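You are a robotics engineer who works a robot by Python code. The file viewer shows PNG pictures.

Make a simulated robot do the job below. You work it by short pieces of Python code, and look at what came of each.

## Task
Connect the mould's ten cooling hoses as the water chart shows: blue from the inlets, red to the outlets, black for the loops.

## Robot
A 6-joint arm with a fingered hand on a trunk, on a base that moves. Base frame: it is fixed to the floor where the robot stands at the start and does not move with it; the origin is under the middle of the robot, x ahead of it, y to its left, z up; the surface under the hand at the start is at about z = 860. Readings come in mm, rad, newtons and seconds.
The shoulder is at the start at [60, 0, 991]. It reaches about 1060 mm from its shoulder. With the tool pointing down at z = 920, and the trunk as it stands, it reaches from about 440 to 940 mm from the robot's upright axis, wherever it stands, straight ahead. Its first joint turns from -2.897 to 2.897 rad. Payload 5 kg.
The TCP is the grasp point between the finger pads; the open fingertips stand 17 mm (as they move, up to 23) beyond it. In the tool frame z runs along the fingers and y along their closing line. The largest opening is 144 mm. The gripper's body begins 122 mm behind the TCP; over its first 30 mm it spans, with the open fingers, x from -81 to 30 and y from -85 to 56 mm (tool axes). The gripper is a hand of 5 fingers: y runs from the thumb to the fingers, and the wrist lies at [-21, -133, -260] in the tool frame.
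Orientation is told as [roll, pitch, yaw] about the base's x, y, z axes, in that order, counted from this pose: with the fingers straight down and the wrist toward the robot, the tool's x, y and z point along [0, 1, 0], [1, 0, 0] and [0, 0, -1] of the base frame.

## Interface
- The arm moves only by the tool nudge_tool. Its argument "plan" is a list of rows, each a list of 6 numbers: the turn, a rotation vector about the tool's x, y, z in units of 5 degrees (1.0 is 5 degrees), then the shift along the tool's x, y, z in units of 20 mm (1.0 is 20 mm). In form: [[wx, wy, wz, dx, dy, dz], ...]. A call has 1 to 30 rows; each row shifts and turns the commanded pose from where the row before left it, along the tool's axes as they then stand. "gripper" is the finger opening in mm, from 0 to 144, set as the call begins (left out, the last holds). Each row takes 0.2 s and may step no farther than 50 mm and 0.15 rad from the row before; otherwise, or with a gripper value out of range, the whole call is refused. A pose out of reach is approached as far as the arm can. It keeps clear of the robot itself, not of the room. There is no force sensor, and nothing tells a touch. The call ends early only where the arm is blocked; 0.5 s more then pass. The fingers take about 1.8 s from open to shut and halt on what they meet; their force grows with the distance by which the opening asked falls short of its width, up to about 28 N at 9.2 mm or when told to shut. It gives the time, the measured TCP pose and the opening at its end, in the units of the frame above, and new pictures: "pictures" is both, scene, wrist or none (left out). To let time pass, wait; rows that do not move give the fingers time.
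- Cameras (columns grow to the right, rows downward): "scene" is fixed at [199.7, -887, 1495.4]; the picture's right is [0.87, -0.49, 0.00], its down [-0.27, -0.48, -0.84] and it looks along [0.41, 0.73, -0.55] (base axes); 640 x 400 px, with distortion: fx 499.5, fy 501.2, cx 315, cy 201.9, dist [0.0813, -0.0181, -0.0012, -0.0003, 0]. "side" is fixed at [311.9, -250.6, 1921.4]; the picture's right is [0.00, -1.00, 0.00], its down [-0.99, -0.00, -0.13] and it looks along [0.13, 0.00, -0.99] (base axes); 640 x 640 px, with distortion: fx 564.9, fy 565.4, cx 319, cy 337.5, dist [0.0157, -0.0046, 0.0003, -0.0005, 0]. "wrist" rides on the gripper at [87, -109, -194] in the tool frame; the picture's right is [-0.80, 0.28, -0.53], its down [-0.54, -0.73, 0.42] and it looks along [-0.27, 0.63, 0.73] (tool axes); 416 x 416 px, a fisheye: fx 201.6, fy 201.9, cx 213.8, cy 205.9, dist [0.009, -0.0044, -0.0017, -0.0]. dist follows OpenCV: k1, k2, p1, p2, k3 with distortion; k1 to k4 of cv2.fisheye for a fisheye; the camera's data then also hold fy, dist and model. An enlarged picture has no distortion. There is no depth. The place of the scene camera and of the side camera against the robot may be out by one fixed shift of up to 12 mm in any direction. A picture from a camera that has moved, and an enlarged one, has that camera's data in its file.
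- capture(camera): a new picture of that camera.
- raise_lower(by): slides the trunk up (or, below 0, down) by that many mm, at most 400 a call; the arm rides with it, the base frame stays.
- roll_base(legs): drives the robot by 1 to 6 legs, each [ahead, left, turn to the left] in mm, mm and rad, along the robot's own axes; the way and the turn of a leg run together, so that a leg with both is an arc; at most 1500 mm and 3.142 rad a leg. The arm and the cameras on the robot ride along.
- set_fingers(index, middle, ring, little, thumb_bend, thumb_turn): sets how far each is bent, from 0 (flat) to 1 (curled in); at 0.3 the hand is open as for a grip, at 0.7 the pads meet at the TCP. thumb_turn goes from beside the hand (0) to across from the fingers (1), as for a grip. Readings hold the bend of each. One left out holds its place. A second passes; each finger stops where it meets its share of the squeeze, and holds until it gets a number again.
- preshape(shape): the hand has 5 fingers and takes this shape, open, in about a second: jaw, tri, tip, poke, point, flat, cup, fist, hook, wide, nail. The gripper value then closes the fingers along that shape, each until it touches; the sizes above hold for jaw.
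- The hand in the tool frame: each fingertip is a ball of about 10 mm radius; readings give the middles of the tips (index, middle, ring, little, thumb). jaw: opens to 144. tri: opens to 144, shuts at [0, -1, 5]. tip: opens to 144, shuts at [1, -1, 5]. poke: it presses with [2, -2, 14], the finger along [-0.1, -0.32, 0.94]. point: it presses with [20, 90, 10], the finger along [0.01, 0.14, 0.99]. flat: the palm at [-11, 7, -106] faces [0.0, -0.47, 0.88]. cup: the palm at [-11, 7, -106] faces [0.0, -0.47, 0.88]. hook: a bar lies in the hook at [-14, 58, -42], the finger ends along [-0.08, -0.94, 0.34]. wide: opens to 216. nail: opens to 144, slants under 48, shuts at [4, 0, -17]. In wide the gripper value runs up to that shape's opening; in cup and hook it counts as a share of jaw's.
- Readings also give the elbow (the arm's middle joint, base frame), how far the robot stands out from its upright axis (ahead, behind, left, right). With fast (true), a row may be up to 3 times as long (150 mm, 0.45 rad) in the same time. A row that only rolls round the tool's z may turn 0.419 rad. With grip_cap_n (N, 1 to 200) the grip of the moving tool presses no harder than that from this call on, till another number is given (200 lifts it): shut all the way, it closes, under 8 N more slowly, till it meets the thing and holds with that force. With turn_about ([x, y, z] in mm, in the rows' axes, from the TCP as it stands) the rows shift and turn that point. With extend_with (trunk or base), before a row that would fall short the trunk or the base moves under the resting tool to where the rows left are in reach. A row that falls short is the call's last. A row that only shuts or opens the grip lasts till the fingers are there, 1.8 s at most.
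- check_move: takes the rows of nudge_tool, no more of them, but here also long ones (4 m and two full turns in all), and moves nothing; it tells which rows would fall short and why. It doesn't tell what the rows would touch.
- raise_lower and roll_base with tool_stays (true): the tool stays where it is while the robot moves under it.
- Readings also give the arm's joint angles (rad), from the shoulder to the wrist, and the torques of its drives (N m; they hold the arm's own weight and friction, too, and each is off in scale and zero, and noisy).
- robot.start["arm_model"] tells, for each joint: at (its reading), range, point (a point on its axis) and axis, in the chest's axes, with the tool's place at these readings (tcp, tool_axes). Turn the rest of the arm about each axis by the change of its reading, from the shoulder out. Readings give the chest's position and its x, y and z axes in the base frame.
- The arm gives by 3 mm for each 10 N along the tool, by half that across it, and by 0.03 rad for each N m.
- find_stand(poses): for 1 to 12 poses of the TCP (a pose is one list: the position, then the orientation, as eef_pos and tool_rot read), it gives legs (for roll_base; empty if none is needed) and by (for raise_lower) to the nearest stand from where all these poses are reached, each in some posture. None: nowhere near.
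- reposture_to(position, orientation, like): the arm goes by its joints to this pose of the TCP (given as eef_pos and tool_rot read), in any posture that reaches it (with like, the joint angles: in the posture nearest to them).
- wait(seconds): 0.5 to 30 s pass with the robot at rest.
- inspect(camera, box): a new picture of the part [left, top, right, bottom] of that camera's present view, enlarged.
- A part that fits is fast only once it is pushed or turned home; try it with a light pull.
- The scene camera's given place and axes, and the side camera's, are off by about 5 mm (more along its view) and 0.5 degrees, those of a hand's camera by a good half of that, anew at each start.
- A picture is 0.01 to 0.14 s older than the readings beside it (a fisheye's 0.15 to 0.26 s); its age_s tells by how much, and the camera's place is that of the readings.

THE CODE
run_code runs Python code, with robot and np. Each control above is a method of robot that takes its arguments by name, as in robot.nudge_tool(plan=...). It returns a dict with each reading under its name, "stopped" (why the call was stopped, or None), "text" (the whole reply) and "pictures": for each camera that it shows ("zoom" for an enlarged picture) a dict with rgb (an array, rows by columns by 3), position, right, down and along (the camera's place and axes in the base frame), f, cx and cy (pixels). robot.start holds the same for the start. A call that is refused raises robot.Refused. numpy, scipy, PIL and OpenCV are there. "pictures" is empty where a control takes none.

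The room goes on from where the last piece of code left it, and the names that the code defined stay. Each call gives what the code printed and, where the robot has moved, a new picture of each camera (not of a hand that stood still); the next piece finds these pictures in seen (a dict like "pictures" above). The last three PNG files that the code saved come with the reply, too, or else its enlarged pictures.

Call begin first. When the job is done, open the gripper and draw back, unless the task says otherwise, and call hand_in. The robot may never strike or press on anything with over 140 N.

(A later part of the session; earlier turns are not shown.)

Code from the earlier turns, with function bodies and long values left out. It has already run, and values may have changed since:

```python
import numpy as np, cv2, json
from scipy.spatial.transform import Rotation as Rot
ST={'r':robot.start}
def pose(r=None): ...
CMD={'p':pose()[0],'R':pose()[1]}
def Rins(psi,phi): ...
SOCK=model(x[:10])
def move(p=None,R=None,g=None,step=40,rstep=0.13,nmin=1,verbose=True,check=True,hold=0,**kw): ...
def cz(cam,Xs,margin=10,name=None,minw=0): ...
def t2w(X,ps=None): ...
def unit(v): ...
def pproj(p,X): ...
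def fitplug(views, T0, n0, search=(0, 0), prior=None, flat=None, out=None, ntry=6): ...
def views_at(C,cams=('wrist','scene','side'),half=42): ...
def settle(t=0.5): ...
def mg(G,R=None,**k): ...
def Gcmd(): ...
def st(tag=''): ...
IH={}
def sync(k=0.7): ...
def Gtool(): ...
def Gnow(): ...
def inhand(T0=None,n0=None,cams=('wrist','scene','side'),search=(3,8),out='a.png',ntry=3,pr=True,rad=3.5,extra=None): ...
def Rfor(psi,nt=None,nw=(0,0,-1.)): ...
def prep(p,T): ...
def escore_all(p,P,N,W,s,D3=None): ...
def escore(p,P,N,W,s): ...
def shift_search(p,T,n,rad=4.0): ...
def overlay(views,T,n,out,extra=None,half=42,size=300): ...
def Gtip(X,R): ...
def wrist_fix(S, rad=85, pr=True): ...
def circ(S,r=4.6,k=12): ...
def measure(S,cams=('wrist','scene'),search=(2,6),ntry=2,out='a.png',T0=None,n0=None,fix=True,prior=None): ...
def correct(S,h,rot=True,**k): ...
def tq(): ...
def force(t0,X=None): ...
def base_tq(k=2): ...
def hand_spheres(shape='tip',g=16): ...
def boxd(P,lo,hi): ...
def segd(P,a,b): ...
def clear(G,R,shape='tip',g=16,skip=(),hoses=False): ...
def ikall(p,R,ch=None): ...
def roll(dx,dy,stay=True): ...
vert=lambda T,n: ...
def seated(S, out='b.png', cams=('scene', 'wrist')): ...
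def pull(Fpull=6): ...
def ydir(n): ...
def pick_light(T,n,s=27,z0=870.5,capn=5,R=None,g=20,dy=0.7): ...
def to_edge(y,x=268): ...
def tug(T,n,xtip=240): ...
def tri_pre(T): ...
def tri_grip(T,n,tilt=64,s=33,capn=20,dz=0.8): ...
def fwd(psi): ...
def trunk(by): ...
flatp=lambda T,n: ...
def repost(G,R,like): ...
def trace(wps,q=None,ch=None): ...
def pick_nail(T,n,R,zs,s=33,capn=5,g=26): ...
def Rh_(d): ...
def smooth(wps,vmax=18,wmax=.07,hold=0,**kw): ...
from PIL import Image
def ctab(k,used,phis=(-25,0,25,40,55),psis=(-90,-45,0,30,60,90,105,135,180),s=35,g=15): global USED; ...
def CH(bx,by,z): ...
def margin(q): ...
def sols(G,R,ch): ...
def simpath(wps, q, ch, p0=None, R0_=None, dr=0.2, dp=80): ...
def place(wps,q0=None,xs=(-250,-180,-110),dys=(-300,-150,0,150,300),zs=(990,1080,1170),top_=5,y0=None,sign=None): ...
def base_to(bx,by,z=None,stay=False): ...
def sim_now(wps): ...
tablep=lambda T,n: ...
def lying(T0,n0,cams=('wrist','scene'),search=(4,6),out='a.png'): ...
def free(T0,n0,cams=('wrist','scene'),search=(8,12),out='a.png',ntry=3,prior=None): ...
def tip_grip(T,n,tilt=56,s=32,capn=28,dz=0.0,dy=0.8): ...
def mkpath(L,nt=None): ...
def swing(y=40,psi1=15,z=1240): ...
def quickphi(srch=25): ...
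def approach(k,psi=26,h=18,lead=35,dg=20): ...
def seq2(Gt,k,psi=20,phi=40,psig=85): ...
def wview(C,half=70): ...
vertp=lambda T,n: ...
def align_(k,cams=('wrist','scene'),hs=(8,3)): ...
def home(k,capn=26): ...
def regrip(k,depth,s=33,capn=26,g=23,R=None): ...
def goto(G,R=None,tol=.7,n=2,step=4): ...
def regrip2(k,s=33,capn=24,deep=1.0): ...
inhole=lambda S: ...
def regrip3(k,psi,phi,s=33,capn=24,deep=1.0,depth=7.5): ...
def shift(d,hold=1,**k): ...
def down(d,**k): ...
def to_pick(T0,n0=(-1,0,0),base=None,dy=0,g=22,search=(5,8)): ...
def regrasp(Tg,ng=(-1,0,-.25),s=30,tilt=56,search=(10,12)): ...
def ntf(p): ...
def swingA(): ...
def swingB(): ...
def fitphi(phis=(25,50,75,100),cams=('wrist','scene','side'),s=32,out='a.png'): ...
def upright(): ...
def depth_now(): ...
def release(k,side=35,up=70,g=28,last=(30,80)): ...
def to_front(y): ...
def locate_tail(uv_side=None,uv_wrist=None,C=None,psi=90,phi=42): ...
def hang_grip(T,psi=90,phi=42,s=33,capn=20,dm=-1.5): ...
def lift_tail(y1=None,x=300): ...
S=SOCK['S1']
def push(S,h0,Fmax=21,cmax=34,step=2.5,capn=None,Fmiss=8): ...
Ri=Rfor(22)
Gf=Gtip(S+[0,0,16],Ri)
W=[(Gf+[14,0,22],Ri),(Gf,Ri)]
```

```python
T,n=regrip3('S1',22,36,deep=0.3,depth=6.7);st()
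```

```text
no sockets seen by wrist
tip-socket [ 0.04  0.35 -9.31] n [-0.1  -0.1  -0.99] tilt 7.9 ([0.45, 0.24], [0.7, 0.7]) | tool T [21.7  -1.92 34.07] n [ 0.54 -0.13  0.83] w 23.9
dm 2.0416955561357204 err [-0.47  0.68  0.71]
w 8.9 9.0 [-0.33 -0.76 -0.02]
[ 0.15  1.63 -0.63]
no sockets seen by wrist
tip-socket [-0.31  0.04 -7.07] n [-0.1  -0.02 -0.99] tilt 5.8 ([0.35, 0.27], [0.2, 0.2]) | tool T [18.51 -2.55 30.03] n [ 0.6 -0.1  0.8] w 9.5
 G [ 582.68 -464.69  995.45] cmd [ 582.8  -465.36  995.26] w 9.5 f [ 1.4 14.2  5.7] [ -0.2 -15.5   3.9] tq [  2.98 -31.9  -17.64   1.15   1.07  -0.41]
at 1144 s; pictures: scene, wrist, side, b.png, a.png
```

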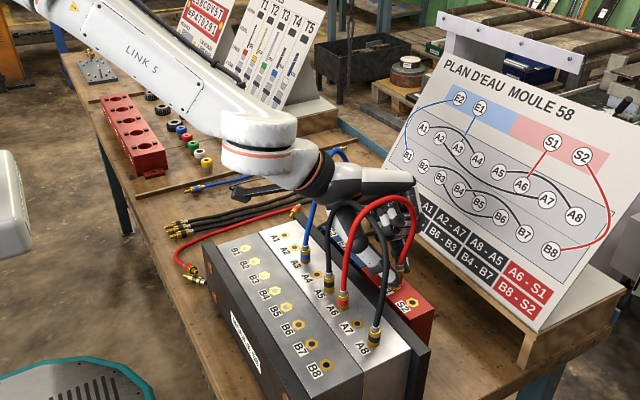

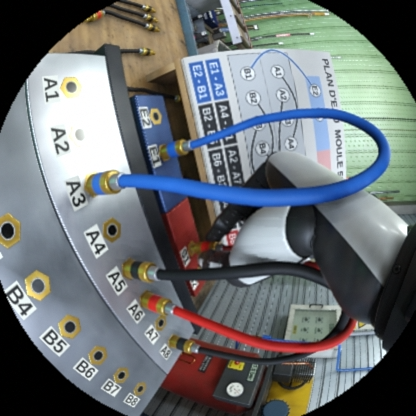

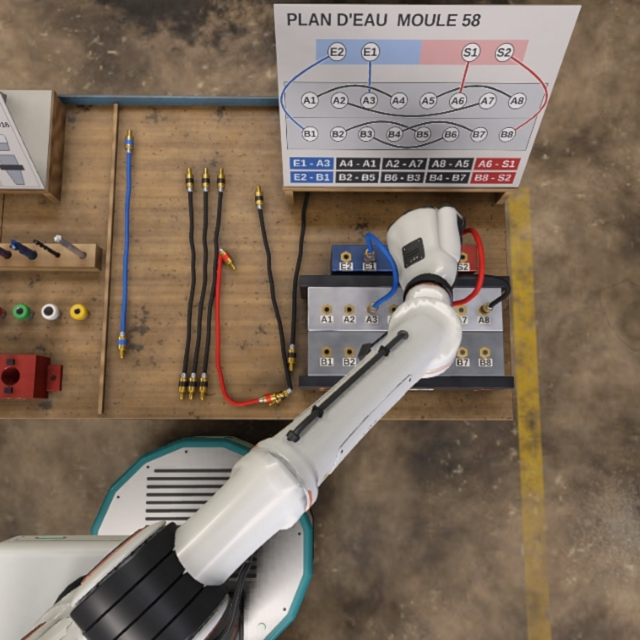

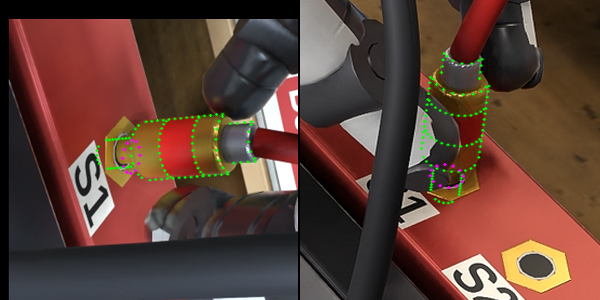

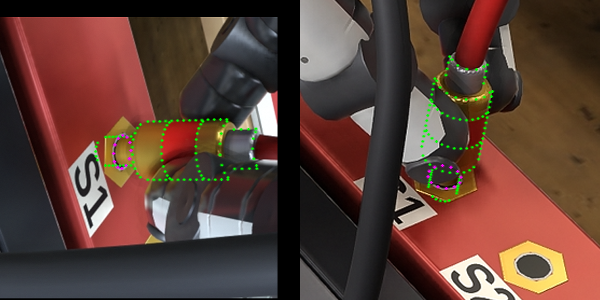

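```python
def straighten(k,tol=1.8,nmax=4,cams=('wrist','scene')):
    S=SOCK[k]
    for i in range(nmax):
        T,n=IH['Tw'],IH['nw']
        if np.degrees(np.arccos(-n[2]))<tol: break
        shift(np.r_[n[:2]*27,0]);settle();measure(S,cams=cams,search=(1.5,5),T0=np.r_[S[:2],T[2]],n0=[0,0,-1],prior=inhole(S))
    return IH['Tw'],IH['nw']
T,n=straighten('S1');st()
```

```text
no sockets seen by wrist
tip-socket [ 0.32  0.6  -7.82] n [-0.04 -0.02 -1.  ] tilt 2.6 ([0.36, 0.27], [0.1, 0.1]) | tool T [18.36  0.43 31.93] n [ 0.59 -0.05  0.81] w 9.2
no sockets seen by wrist
tip-socket [-0.12 -0.25 -8.01] n [-0.08 -0.1  -0.99] tilt 7.3 ([0.24, 0.2], [0.6, 0.6]) | tool T [18.53 -1.2  30.94] n [ 0.53 -0.12  0.84] w 9.2
no sockets seen by wrist
tip-socket [ 0.75  0.8  -7.4 ] n [ 0.04  0.03 -1.  ] tilt 3.0 ([0.33, 0.27], [0.1, 0.1]) | tool T [19.68  3.37 30.14] n [0.59 0.04 0.8 ] w 9.3
no sockets seen by wrist
tip-socket [ 0.51  0.68 -7.16] n [ 0.04  0.04 -1.  ] tilt 2.9 ([0.35, 0.28], [0.2, 0.2]) | tool T [19.58  2.81 29.78] n [0.6  0.04 0.8 ] w 9.3
 G [ 578.2  -466.03  994.82] cmd [ 578.02 -468.27  995.26] w 9.3 f [ 1.  14.9  6. ] [  3.1 -16.6   3.8] tq [  5.81 -30.16 -15.64   0.57   1.35  -0.39]
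at 1149 s; pictures: scene, wrist, side, a.png
```

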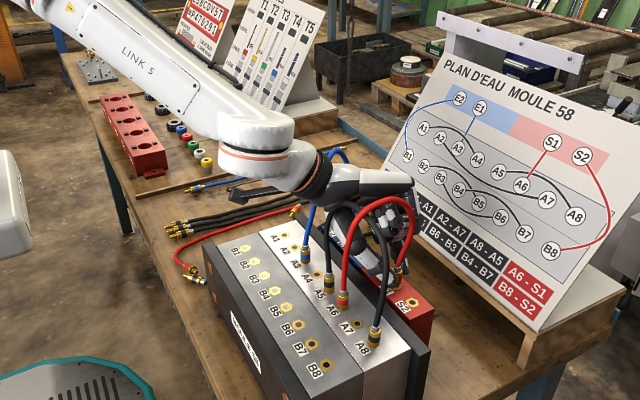

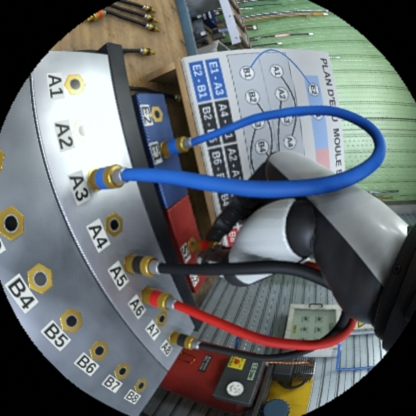

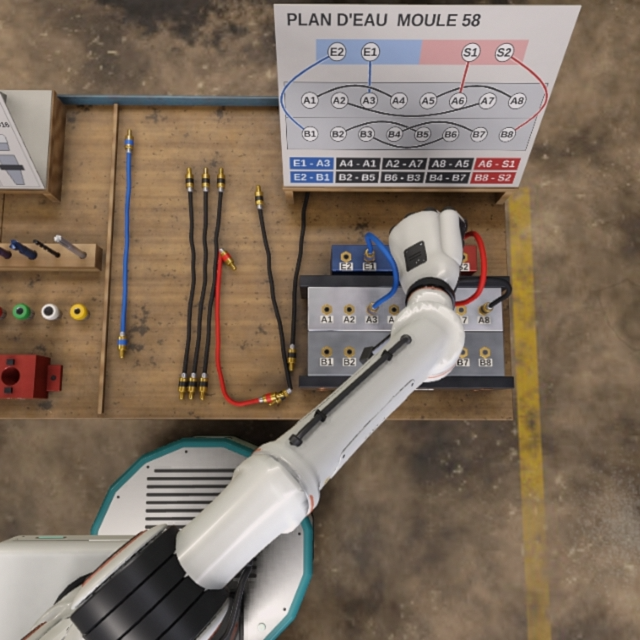

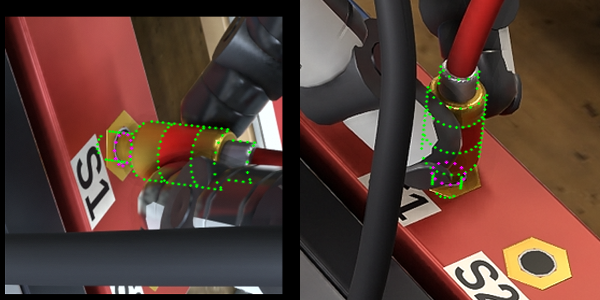

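```python
def fgap():
    f=ST['r']['fingertips'];return np.linalg.norm(np.array(f[0])-f[4])
def push2(S,h0,capn=26,Fw=15.5,Fmiss=8):
    if capn: move(g=0,verbose=False,hold=2,grip_cap_n=capn)
    t0=base_tq();Gs=[Gnow()];zc0=CMD['p'][2];IH.update(t0=t0,z0=pose()[0][2],zc0=zc0,h0=h0,hit=None);log=[];G0=Gs[0];hist=[-h0];step=2.5;e=np.zeros(2);ref=[]
    def read():
        F=force(t0);G=Gnow();a=G0[2]-G[2]-h0;c=zc0-CMD['p'][2]-h0;log.append('%.1f/%.1f F(%.0f,%.0f,%.0f) xy(%.1f,%.1f) g%.0f'%(c,a,*F,*(G-G0)[:2],fgap()))
        if fgap()<25: IH['hit']='lost'
        elif a<4 and F[2]>Fmiss: IH['hit']='miss'
        elif F[2]>7 and a>13 and (a-np.median(hist[-3:])>2.8 or a>16): IH['hit']='home'
        hist.append(a);return F,G,a,c
    for it in range(18):
        shift([e[0],e[1],-step]);F,G,a,c=read()
        if IH['hit'] or F[2]>Fw: break
        if it==0: ref=(G0[:2]+G[:2])/2
        d=ref-G[:2];e=np.clip(d*.4,-.6,.6)*(np.abs(d)>1.0)
        step=2.5 if c<8 else 2.0
    if not IH['hit']:
        log.append('WIGGLE');off=np.zeros(2)
        for rad,dz in((1.8,1.0),(3.0,1.5)):
            for j,ang in enumerate(np.radians([0,60,120,180,240,300])+np.arctan2(F[1],F[0])):
                o=rad*np.array([np.cos(ang),np.sin(ang)]);shift(np.r_[o-off,-dz if j==0 else 0]);off=o;F,G,a,c=read()
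                if IH['hit']: break
            if IH['hit']: break
        if IH['hit']!='home': shift(np.r_[-off,0])
    print(' | '.join(log),IH['hit'])
shift([1.6,1.5,0]);settle();push2(S,-7.3);settle();seated(S,cams=('wrist','scene'));st()
```

```text
9.8/8.7 F(-1,1,4) xy(0.8,0.5) g30 | 11.8/10.2 F(0,0,6) xy(1.2,-0.2) g30 | 13.8/10.3 F(-2,2,8) xy(1.3,0.0) g30 | 15.8/10.6 F(-0,1,9) xy(1.4,-1.0) g30 | 17.8/11.1 F(1,0,10) xy(1.1,-0.5) g30 | 19.8/11.8 F(0,0,12) xy(1.5,0.3) g30 | 21.8/15.2 F(0,1,12) xy(1.0,1.6) g30 home
depth by view {'wrist': (12.75, 0.28), 'scene': (6.0, 0.29)}
 G [ 580.16 -464.38  988.61] cmd [ 578.77 -466.28  980.76] w 8.5 f [ 0.3 14.9  6.4] [  0.4 -15.2   4.2] tq [  4.87 -20.86  -9.51  -0.12   0.8   -0.17]
at 1156 s; pictures: scene, wrist, side, b.png
```

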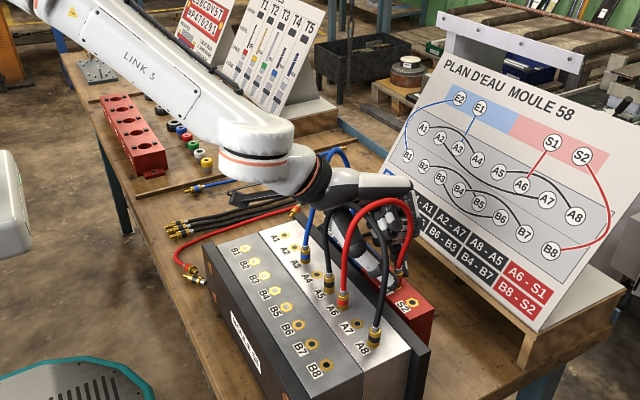

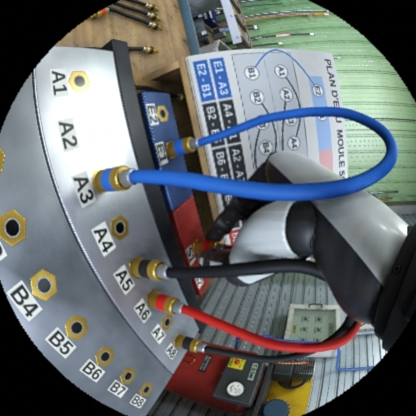

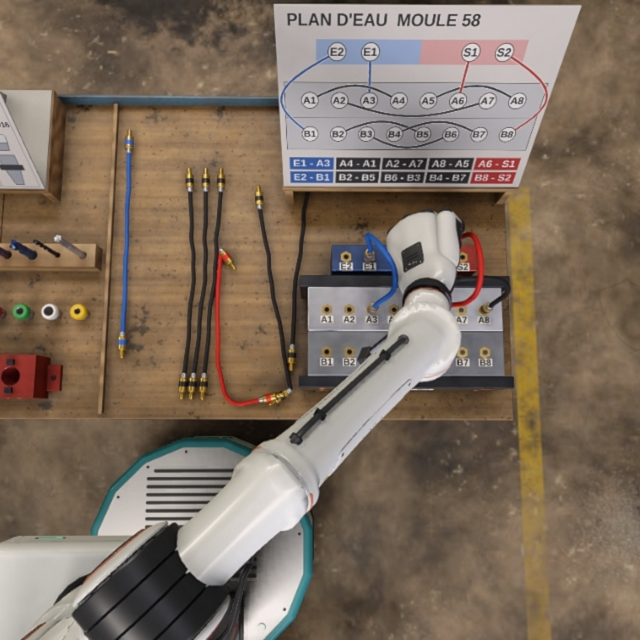

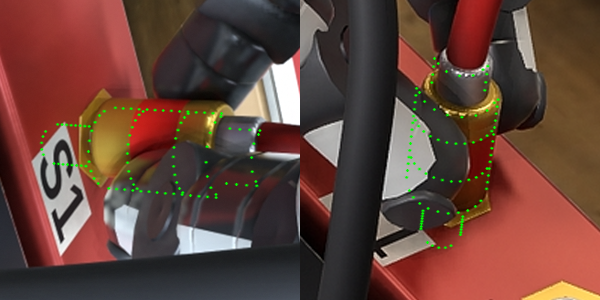

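```python
ok=pull();print(ok)
if ok:
    release('S1',side=28,up=90,last=(0,140));seated(S,cams=('scene','wrist'));p=cz('scene',[[400,-250,971],[600,-250,1150],[400,-560,971],[600,-560,1100]],10,'a.png')
```

```text
pull 0.2 F7 | 0.5 F1 | 0.8 F2 | 1.0 F-2 | 1.2 F-5 | 2.6 F-7
True
depth by view {'scene': (13.0, 0.47), 'wrist': (10.75, 0.32)}
at 1167 s; pictures: scene, wrist, side, b.png, a.png
```

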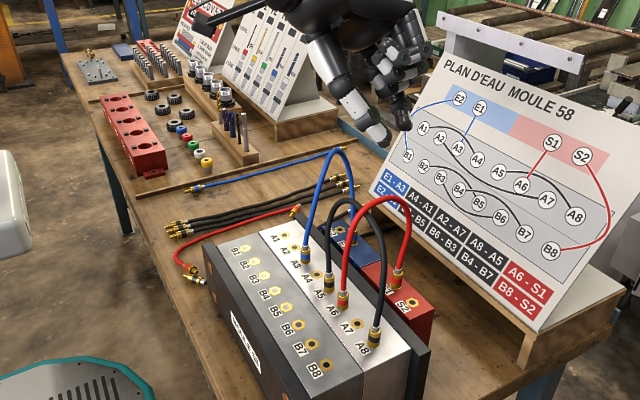

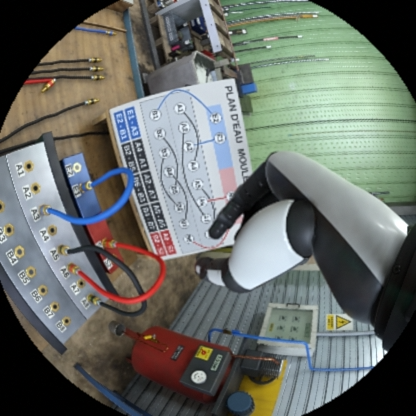

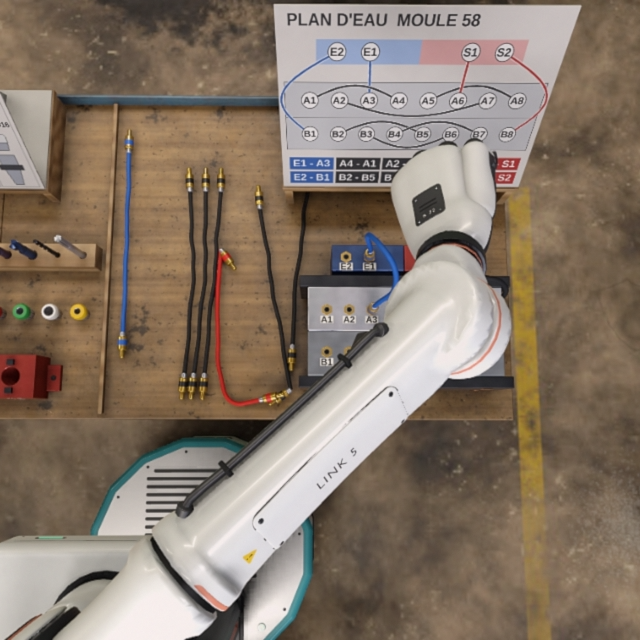

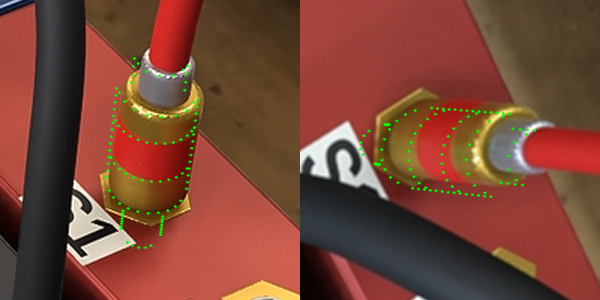

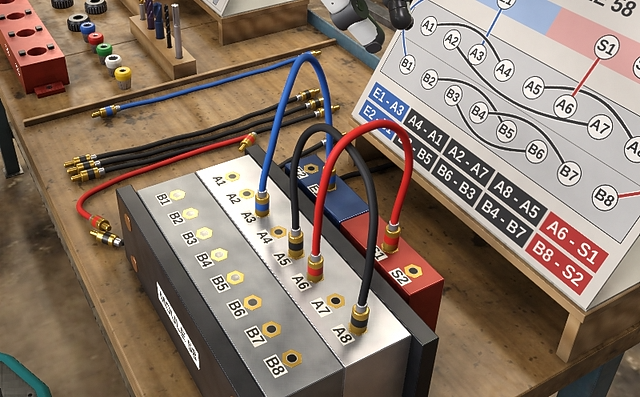

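```python
def verify(ks,cams=('scene',),out='a.png',half=24):
    ims=[]
    for k in ks:
        S=SOCK[k];V=views_at(S+[0,0,12],cams,half=34);best=None
        for d0 in (14,9):
            T,n,sc=fitplug(V,S+[0,0,-d0],[0,0,-1],search=(1.5,5),ntry=2,prior=lambda T,n:0.15*np.sum((T-(T[2]-S[2]+5)/n[2]*n-S)[:2]**2)+3*max(0,np.hypot(n[0],n[1])-.1))
            if best is None or sum(sc)>sum(best[2]): best=(T,n,sc)
        T,n,sc=best;print(k,'depth %.1f tilt %.1f'%((S-T)@-n,np.degrees(np.arccos(-n[2]))),sc)
        p=V[0];u=pproj(p,(S+[0,0,14])[None])[0];r=int(half*p['f']/np.linalg.norm(S-p['position']));x0,y0=int(u[0]),int(u[1])
        im=cv2.copyMakeBorder(p['rgb'],200,200,200,200,0)[y0+200-r-8:y0+200+r+8,x0+200-r:x0+200+r];im=cv2.resize(im,(220,250),interpolation=cv2.INTER_CUBIC);cv2.putText(im,k,(5,18),0,.6,(0,255,0),2);ims.append(im)
    while len(ims)%min(len(ims),5): ims.append(ims[0]*0)
    c=min(len(ims),5);Image.fromarray(np.vstack([np.hstack(ims[i:i+c]) for i in range(0,len(ims),c)])).save(out)
verify(['A3','A5','A6','A8','S1'])
```

```text
A3 depth 15.9 tilt 2.4 [0.56]
A5 depth 12.2 tilt 1.3 [0.52]
A6 depth 16.0 tilt 1.3 [0.49]
A8 depth 14.0 tilt 2.5 [0.52]
S1 depth 13.0 tilt 2.3 [0.39]
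at 1167 s; pictures: a.png
```

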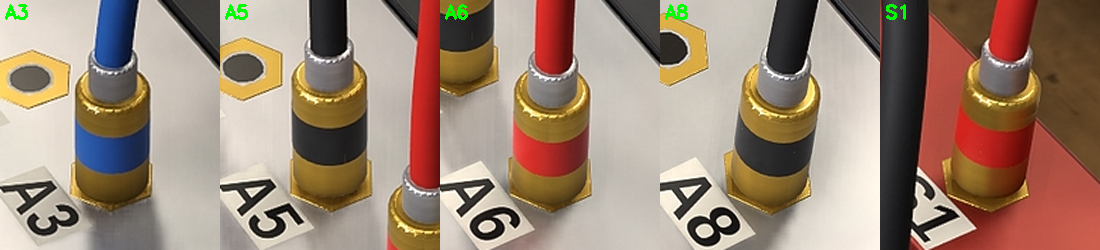

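```python
W=[([470,-400,1240],Rins(35,40)),([340,-330,1180],Rins(60,55)),([385,-330,1030],Rins(80,68))]
print([clear(*w) for w in W]);
base_to(-200,40,None,True);assert sim_now(W);smooth(W,vmax=35,wmax=.1);settle();sync()
def lowview(ks,out='a.png'):
    ims=[]
    for k in ks:
        S=SOCK[k];p=views_at(S+[0,0,12],('wrist',),half=30)[0];o=np.array(p['position']);v=unit(S-o);r=unit(np.cross(v,[0,0,1.]));u=np.cross(r,v)
        a,b=np.meshgrid(np.linspace(-18,18,216),np.linspace(40,-10,300));X=S+a[...,None]*r+b[...,None]*u;uv=pproj(p,X.reshape(-1,3)).reshape(300,216,2).astype(np.float32)
        im=cv2.remap(p['rgb'],uv[...,0],uv[...,1],cv2.INTER_CUBIC);cv2.putText(im,k,(5,18),0,.6,(0,255,0),2);ims.append(im)
    print('cam',o);c=min(len(ims),6)
    while len(ims)%c: ims.append(ims[0]*0)
    Image.fromarray(np.vstack([np.hstack(ims[i:i+c]) for i in range(0,len(ims),c)])).save(out)
lowview(['A3','A5','A6','A8','E1','S1'])
```

```text
[{'A5': 219, 'A3': 221, 'A6': 224}, {'mould': 197, 'A3': 208, 'A5': 231}, {'mould': 48, 'A3': 93, 'A5': 116}]
base [-203.8, 39.3, -0.003] None [0.644, 0.702, 0.0, 0.887, -2.489, -0.888, 1.941]
chest [-201.8, 41.0, 1171.5] G [ 567.62 -442.54 1220.04] q [ 0.64  0.7   0.89 -2.49 -0.89  1.94]
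sim margin 0.50 s6 0.85 [ 1.04  0.62  1.82 -1.29 -1.58 -0.13]
Traceback (most recent call last):
  File "code169", line 13, in <module>
    lowview(['A3','A5','A6','A8','E1','S1'])
    ~~~~~~~^^^^^^^^^^^^^^^^^^^^^^^^^^^^^^^^^
  File "code169", line 8, in lowview
    a,b=np.meshgrid(np.linspace(-18,18,216),np.linspace(40,-10,300));X=S+a[...,None]*r+b[...,None]*u;uv=pproj(p,X.reshape(-1,3)).reshape(300,216,2).astype(np.float32)
                                                                                                        ~~~~~^^^^^^^^^^^^^^^^^^^
  File "code17", line 22, in pproj
    c=(X-p['position'])@p['_R'];return np.stack([p['f']*c[:,0]/c[:,2]+p['cx'],p['f']*c[:,1]/c[:,2]+p['cy']],1)
                        ~^^^^^^
KeyError: '_R'
at 1175 s; pictures: scene, wrist, side, 2093_zoom.png
```

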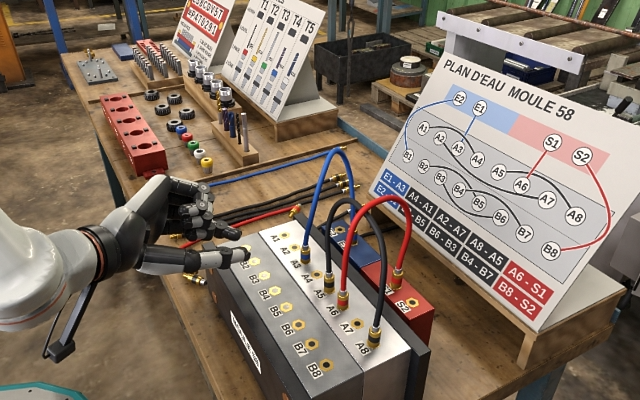

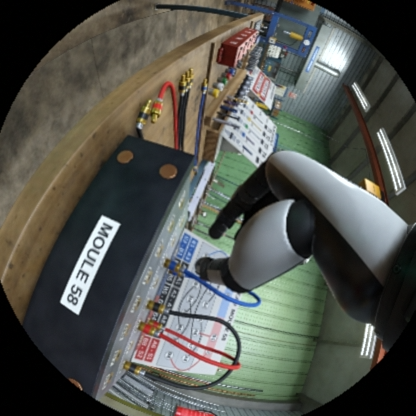

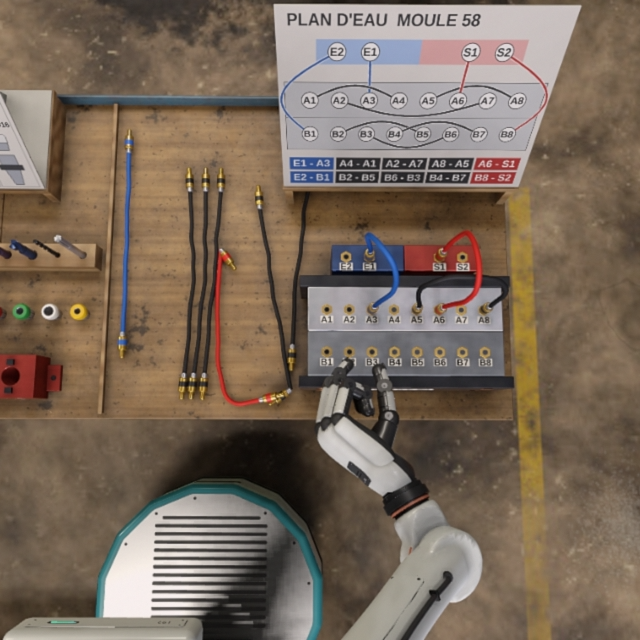

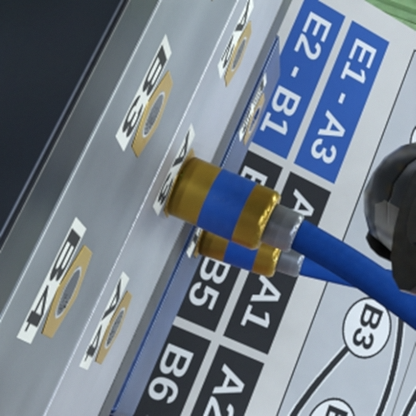

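```python
def lowview(ks,out='a.png',cam='wrist'):
    ims=[]
    for k in ks:
        S=SOCK[k];p=views_at(S+[0,0,12],(cam,),half=30)[0];prep(p,S);o=np.array(p['position']);v=unit(S-o);r=unit(np.cross(v,[0,0,1.]));u=np.cross(r,v)
        a,b=np.meshgrid(np.linspace(-18,18,216),np.linspace(40,-10,300));X=S+a[...,None]*r+b[...,None]*u;uv=pproj(p,X.reshape(-1,3)).reshape(300,216,2).astype(np.float32)
        im=cv2.remap(p['rgb'],uv[...,0],uv[...,1],cv2.INTER_CUBIC);cv2.putText(im,k,(5,18),0,.6,(0,255,0),2);ims.append(im)
    print('cam',o);c=min(len(ims),6)
    while len(ims)%c: ims.append(ims[0]*0)
    Image.fromarray(np.vstack([np.hstack(ims[i:i+c]) for i in range(0,len(ims),c)])).save(out)
lowview(['A3','A5','A6','A8','E1','S1'])
```

```text
cam [ 156.11 -400.55 1022.98]
at 1175 s; pictures: a.png
```

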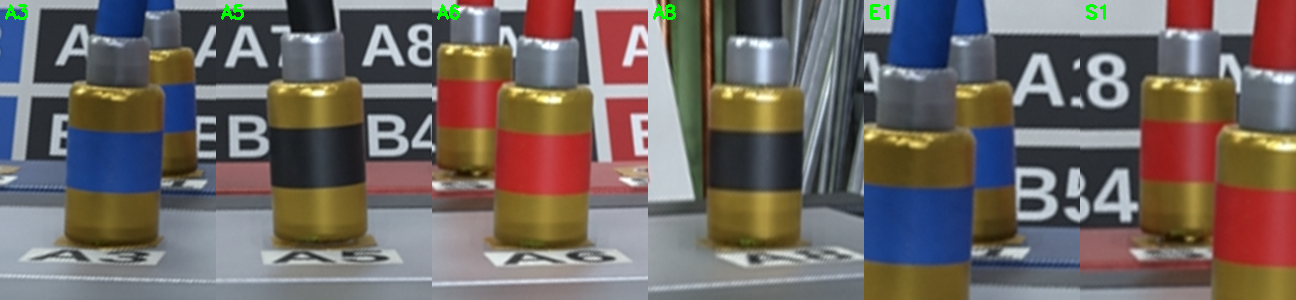

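```python
smooth([([350,-290,1130],Rins(70,45))],vmax=35,wmax=.1)
T,n=to_pick([339.5,-8.5,868],dy=12,base=(-235,50,1150),search=(2.5,5))
T2,n2=lying([339.5,-25,868],[-1,0,0],search=(2.5,5),out='b.png')
```

```text
base [-233.8, 53.5, -0.004] None [0.911, 0.295, 0.0, 1.787, -1.66, -1.36, 0.574]
chest [-233.0, 51.5, 1151.8] G [ 351.   -290.29 1128.6 ] q [ 0.91  0.27  1.76 -1.67 -1.39  0.63]
sim margin 0.34 s6 1.12 [ 0.37  0.53  1.96 -2.1  -1.23  1.05]
lying [339.83  -5.54 868.44] [-1.    0.08  0.01] ([0.56, 0.41], [0.1, 0.2])
lying [340.18 -22.64 868.2 ] [-1.    0.09  0.  ] ([0.59, 0.5], [0.0, 0.1])
at 1186 s; pictures: scene, wrist, side, a.png, b.png
```

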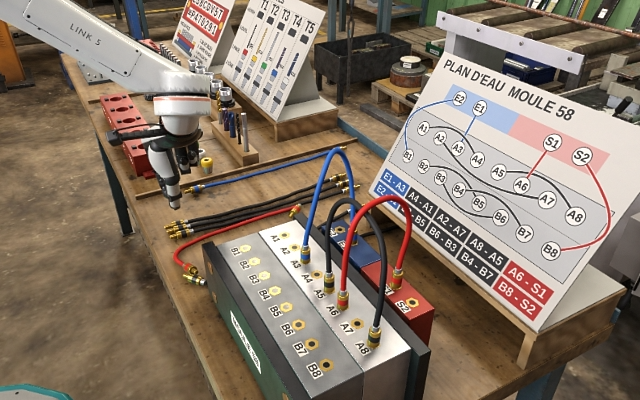

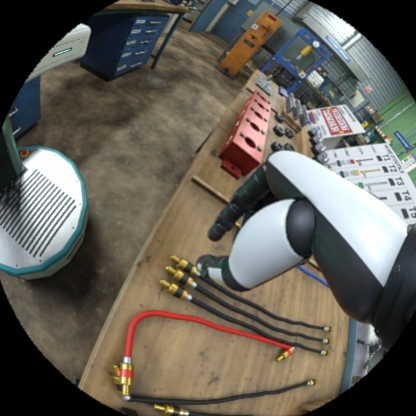

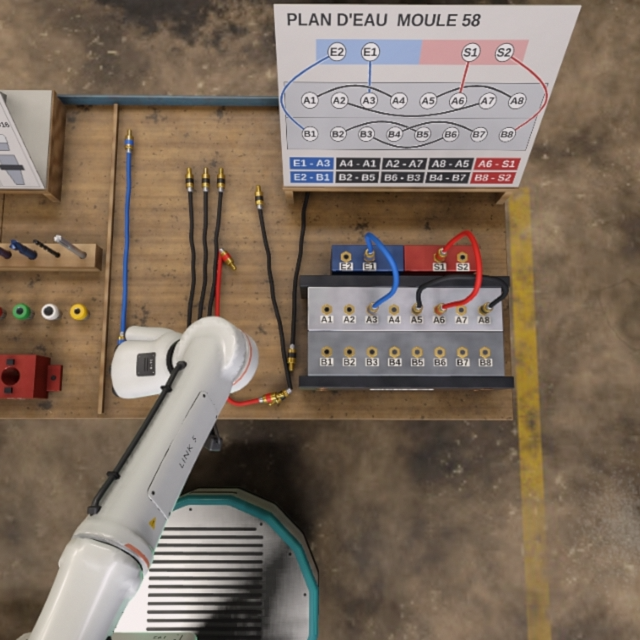

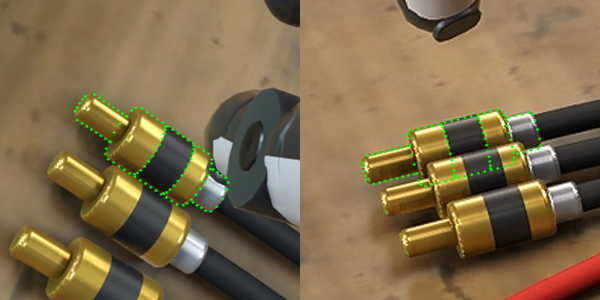

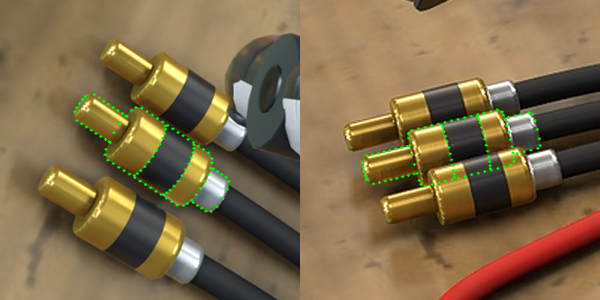

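```python
n=unit([n[0],n[1],0]);ok=pick_light(T,n,dy=13,g=20);print(ok)
if ok: to_edge(10,x=262)
else: p=cz('scene',[[320,40,868],[420,40,868],[320,-80,868],[420,-80,868]],5,'c.png')
```

```text
down [368.7    1.11 879.97] F [-3.   -6.15 22.54] w 22.1
closed w 9.0 lifted w 8.7 [366.28   5.13 875.5 ]
True
edge w 0.0
at 1199 s; pictures: scene, wrist, side
```

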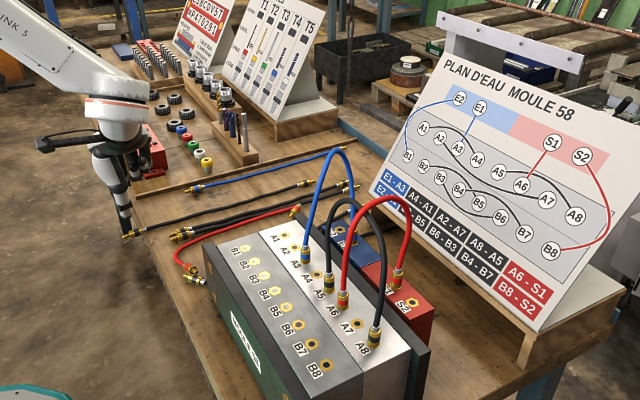

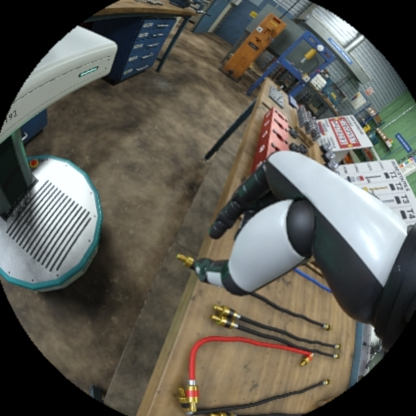

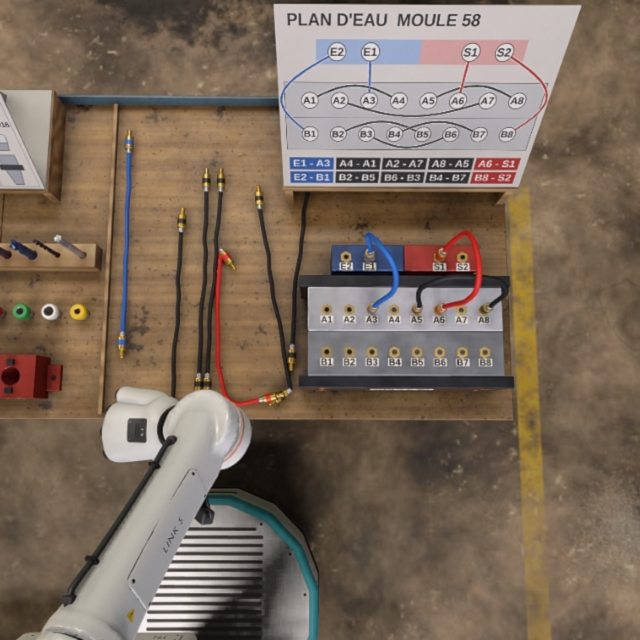

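```python
T,n=free([259,9,862],[-1,0,-.08],search=(12,12))
if min(IH['sc'])>.3:
    T1=tug(T,n,xtip=231)
    T,n,ok=regrasp(T1+[2,0,-10])
```

```text
plug [258.86  10.89 862.96] [-1.    0.01 -0.07] droop 4 ([0.38, 0.61], [0.1, 0.4])
tug w 13.6
plug [233.13  12.58 848.42] [-0.96  0.03 -0.26] droop 15 ([0.55, 0.58], [0.3, 0.8])
clear {'table': 6, 'mould': 83, 'rack': 85}
err [-0.14  0.36  1.83]
w 9.4 7.7 [2.4, 13.8, 6.8] [0.4, -16.1, 4.6]
tip [231.79  12.96 847.67] n [-0.97 -0.02 -0.26] ([0.42, 0.32], [0.1, 0.3]) | tool T [20.08 -1.15 31.1 ] n [ 0.65 -0.05  0.76] phi 40.8 s 31.4 off [-1.8   1.58  1.65] w 7.7
at 1216 s; pictures: scene, wrist, side, b.png, a.png
```

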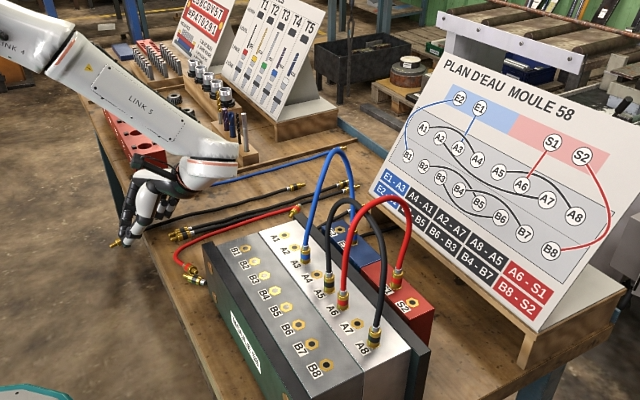

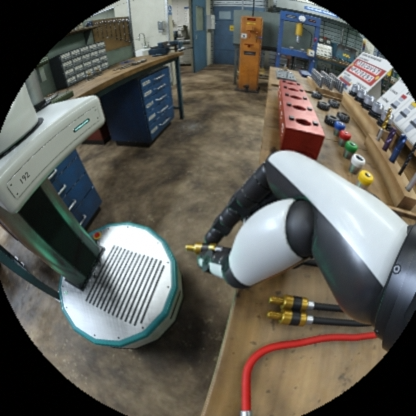

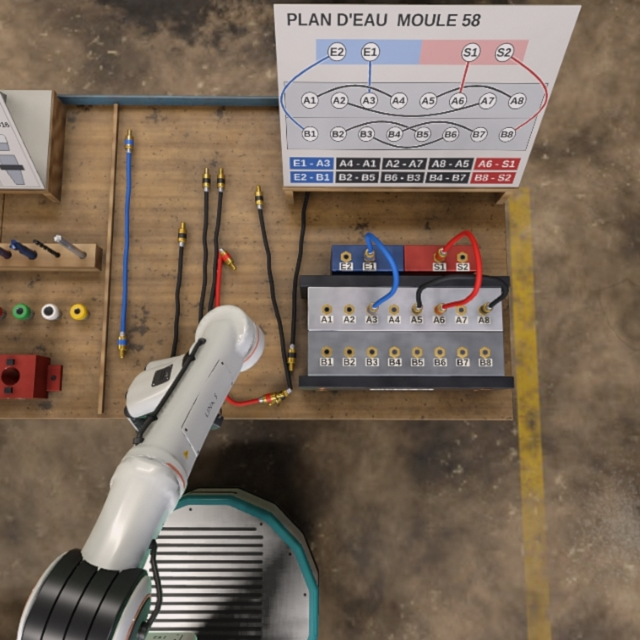

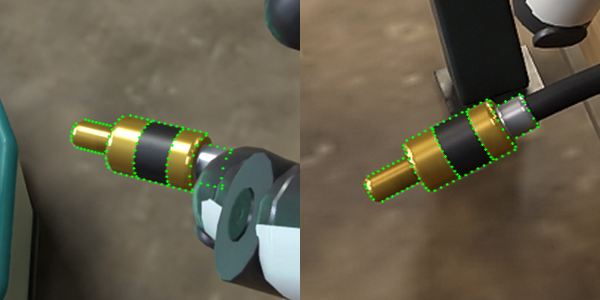

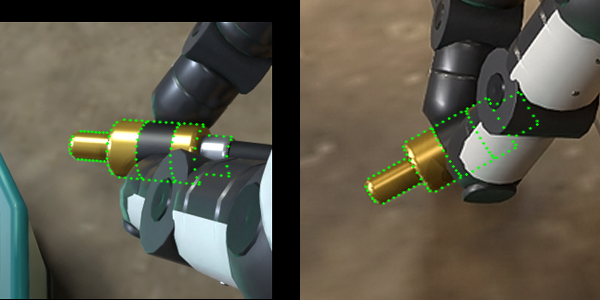

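```python
def mdepth():
    g=Gtool();n=IH['n'];s=(IH['T']-g)@n;off=IH['T']-s*n-g;m=unit(np.cross([0,1.,0],n));return off@m,m,s
def reseat(target=1.0,s_t=30,capn=28,cams=('wrist','scene')):
    d,m,s=mdepth();Rm=pose()[1];Tw=t2w(IH['T']);nw=Rm@IH['n'];sh=Rm@(m*(d-target)+IH['n']*(s-s_t))
    move(g=24,verbose=False,hold=2,grip_cap_n=200);shift(sh);move(g=0,verbose=False,hold=2,grip_cap_n=6);w=ST['r']['grip_width'];move(g=0,verbose=False,hold=3,grip_cap_n=capn);settle()
    print('shift',sh,'w',w,ST['r']['grip_width'],'gap',fgap());inhand(Tw,nw,search=(2,6),ntry=2,cams=cams);print('depth',mdepth()[0])
print(mdepth());reseat()
```

```text
(np.float64(-2.439890107569871), array([ 0.76,  0.  , -0.65]), np.float64(31.392358002961686))
shift [-0.45 -0.07 -3.68] w 11.2 9.3 gap 30.089366892641657
tip [232.84  11.56 847.21] n [-0.96 -0.07 -0.26] ([0.45, 0.38], [0.2, 0.5]) | tool T [19.84 -1.32 26.78] n [ 0.65 -0.1   0.76] phi 40.6 s 30.0 off [ 0.92  2.46 -0.45] w 9.3
depth 0.9887935064632052
at 1221 s; pictures: scene, wrist, side, a.png
```

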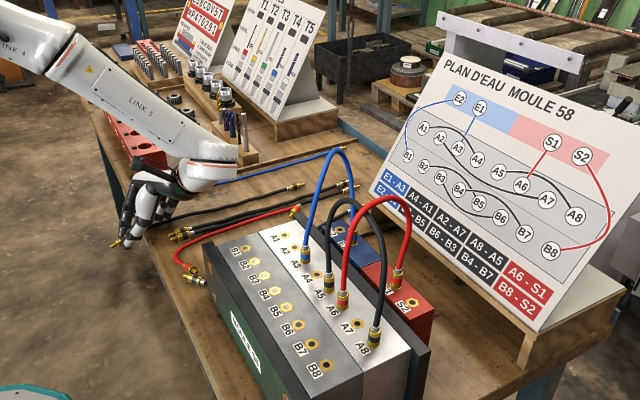

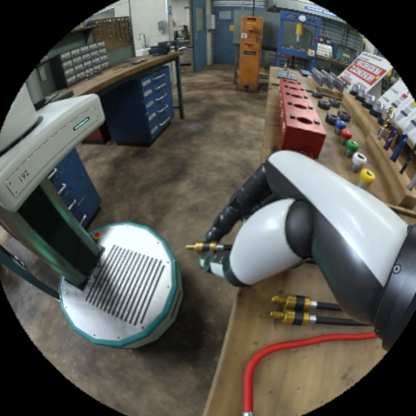

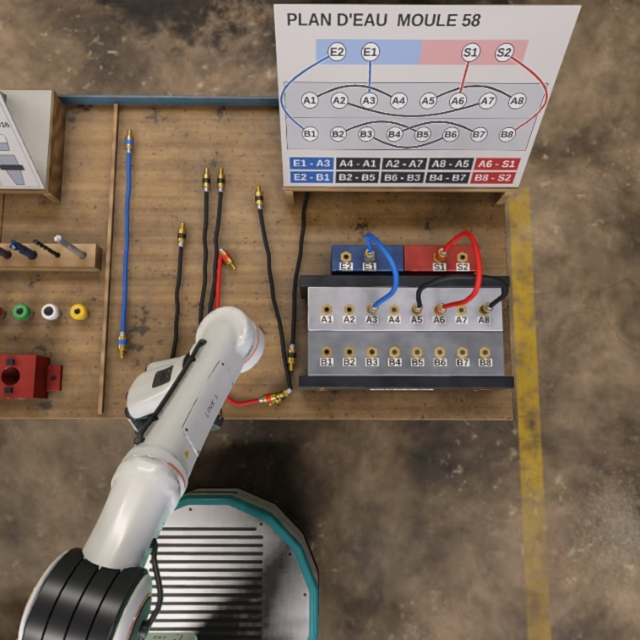

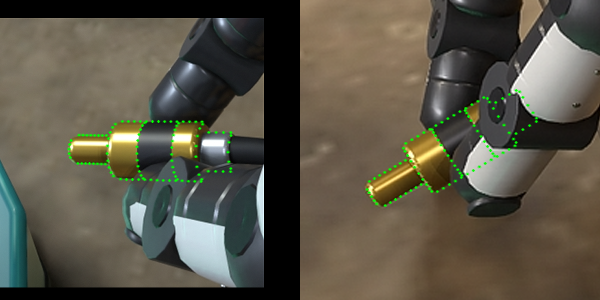

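```python
def swingA():
    y=max(Gcmd()[1],20)
    W=[(Gcmd()+[10,0,40],CMD['R'])]+mkpath([([320,y+10,980],88,-2,76),([360,55,1110],72,-28,72),([410,55,1210],58,-70,68)],ntf(40))
    W+=mkpath([([450,35,1230],44,-100,85),([500,0,1245],30,-150,60),([540,-80,1265],22,-182,40)],ntf(77))
    return W
W=swingA();assert sim_now(W+swingB())
smooth(W,vmax=18,wmax=.06);settle();ph=fitphi((45,70,95),s=31);st()
```

```text
sim margin 0.17 s6 0.82 [ 0.07  0.71  1.76  1.02 -2.16 -1.17]
phi 56.4 s 30.9 ny -0.16 off [-0.33  2.18  1.14] ([0.43, 0.55, 0.51], [0.3, 0.9, 1.0]) w 8.5 lean az 145 deg 45
 G [ 538.07  -80.17 1264.96] cmd [ 540.  -80. 1265.] w 8.5 f [ 1.  14.6  5.1] [ -5.1 -16.1   3.3] tq [  1.56 -25.85 -15.45  -1.5   -2.66  -0.2 ]
at 1239 s; pictures: scene, wrist, side, a.png
```

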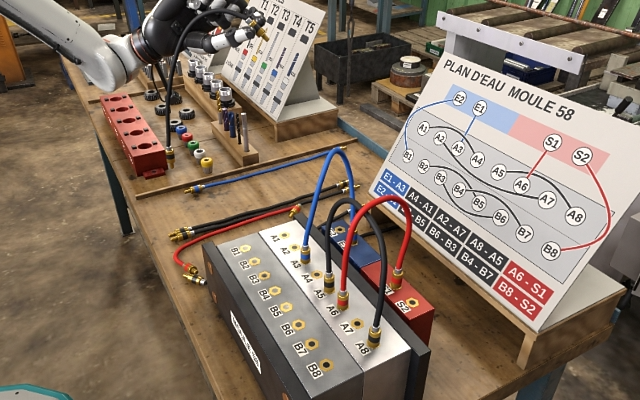

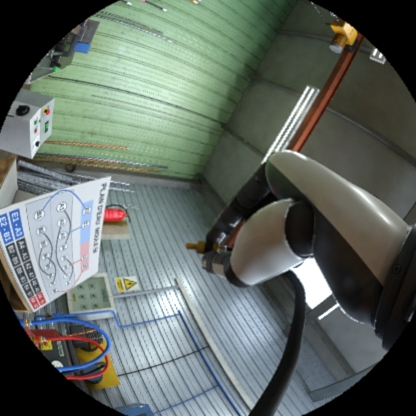

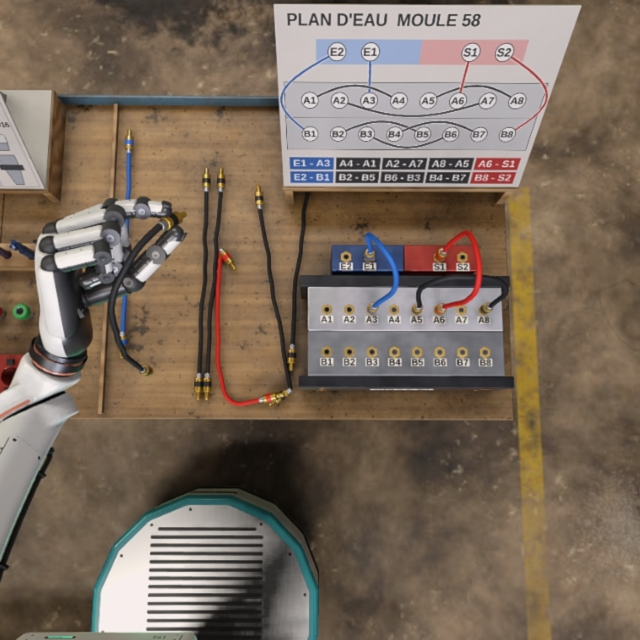

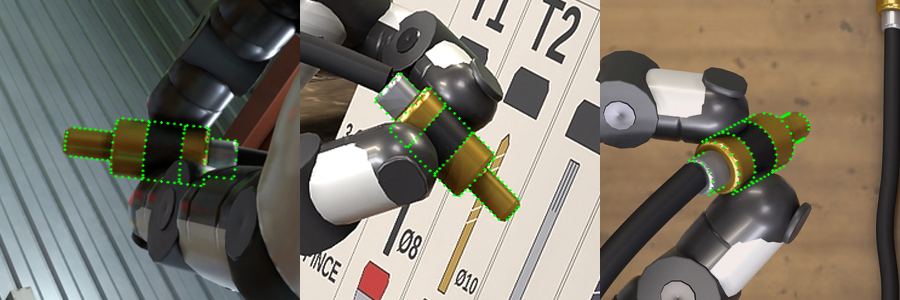

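```python
def backslip(caps=(14,11,9),goal=33):
    W=mkpath([([540,-130,1285],24,130,68)]);assert sim_now(W);smooth(W,vmax=20,wmax=.06);settle()
    for c_ in caps:
        move(g=0,verbose=False,hold=4,grip_cap_n=c_);settle();ph0=np.degrees(np.arctan2(IH['n'][0],IH['n'][2]))
        ph=fitphi((max(22,ph0-30),ph0-6),cams=('wrist','side'),s=32)
        if ph<goal or min(IH['sc'])<.3: break
    move(g=0,verbose=False,hold=2,grip_cap_n=19);return ph
ph=backslip()
if ph<35 and min(IH['sc'])>.3: upright()
```

```text
sim margin 0.59 s6 1.75 [ 0.19  0.55  1.97  0.58 -1.92 -1.13]
phi 39.2 s 33.0 ny -0.02 off [-1.43  1.37  1.19] ([0.45, 0.51], [0.0, 0.1]) w 7.1 lean az 135 deg 86
phi 38.5 s 32.7 ny 0.01 off [-1.11  1.83  0.86] ([0.43, 0.52], [0.1, 0.3]) w 6.2 lean az 136 deg 87
phi 38.2 s 32.3 ny 0.02 off [-1.1   1.83  0.82] ([0.43, 0.52], [0.1, 0.2]) w 3.8 lean az 137 deg 88
at 1264 s; pictures: scene, wrist, side, a.png
```

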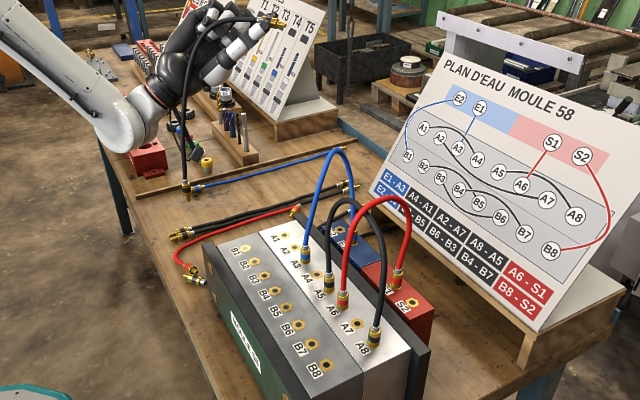

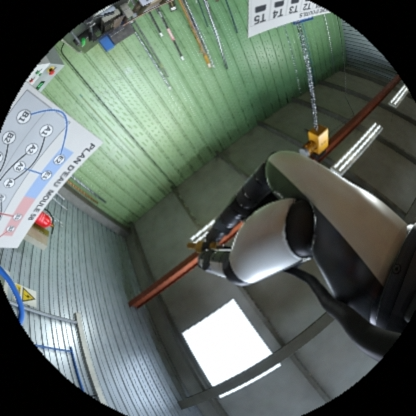

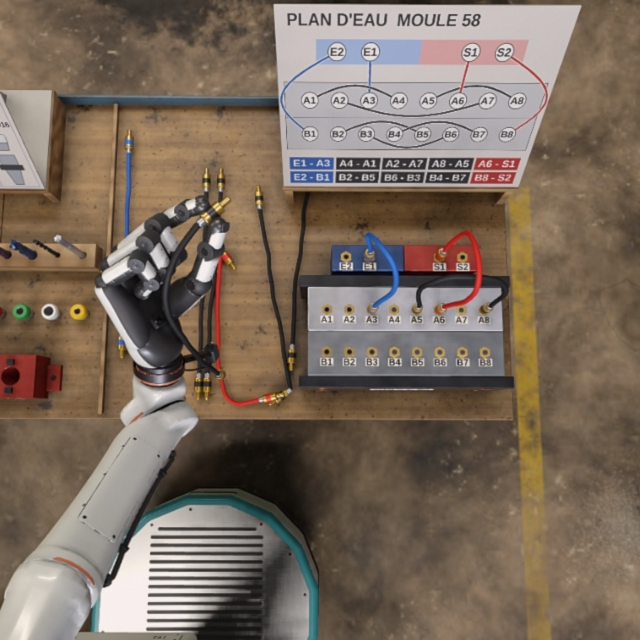

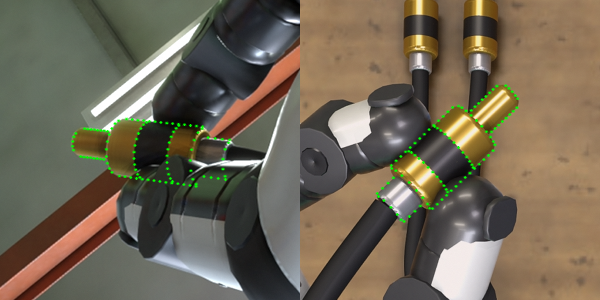

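```python
st()
R=CMD['R'];nw=R@IH['n'];y=R[:,1];print('closing axis elevation',np.degrees(np.arcsin(y[2])))
cand=[Rot.from_rotvec(nw*np.radians(a)).as_matrix()@R for a in(20,-20)];R2=max(cand,key=lambda r:r[2,1])
W=[(Gcmd()+[0,0,15],R2)];print(clear(*W[0]));assert sim_now(W);smooth(W,vmax=20,wmax=.06);settle()
move(g=0,verbose=False,hold=4,grip_cap_n=11);settle();ph=fitphi((22,35),cams=('wrist','side'),s=33)
move(g=0,verbose=False,hold=2,grip_cap_n=19);st()
```

```text
G [ 540.35 -130.8  1283.75] cmd [ 540. -130. 1285.] w 3.6 f [ 2.5 15.   6.9] [ -1.2 -15.8   4.6] tq [  1.73 -27.05 -14.14  -0.05  -2.    -0.28]
closing axis elevation 12.551188678819972
{'rack': 146, 'mould': 197, 'table': 200}
sim margin 0.66 s6 2.03 [ 0.08  0.63  1.84  0.97 -2.13 -0.85]
phi 31.1 s 32.0 ny 0.04 off [-1.29  2.27  0.67] ([0.43, 0.53], [0.1, 0.3]) w 2.6 lean az 134 deg 94
 G [ 540.22 -131.55 1297.43] cmd [ 540. -130. 1300.] w 1.9 f [ 3.6 13.7  6.2] [ -0.8 -16.4   4.3] tq [  1.82 -27.94 -14.77  -0.74  -1.77  -0.31]
at 1276 s; pictures: scene, wrist, side, a.png
```

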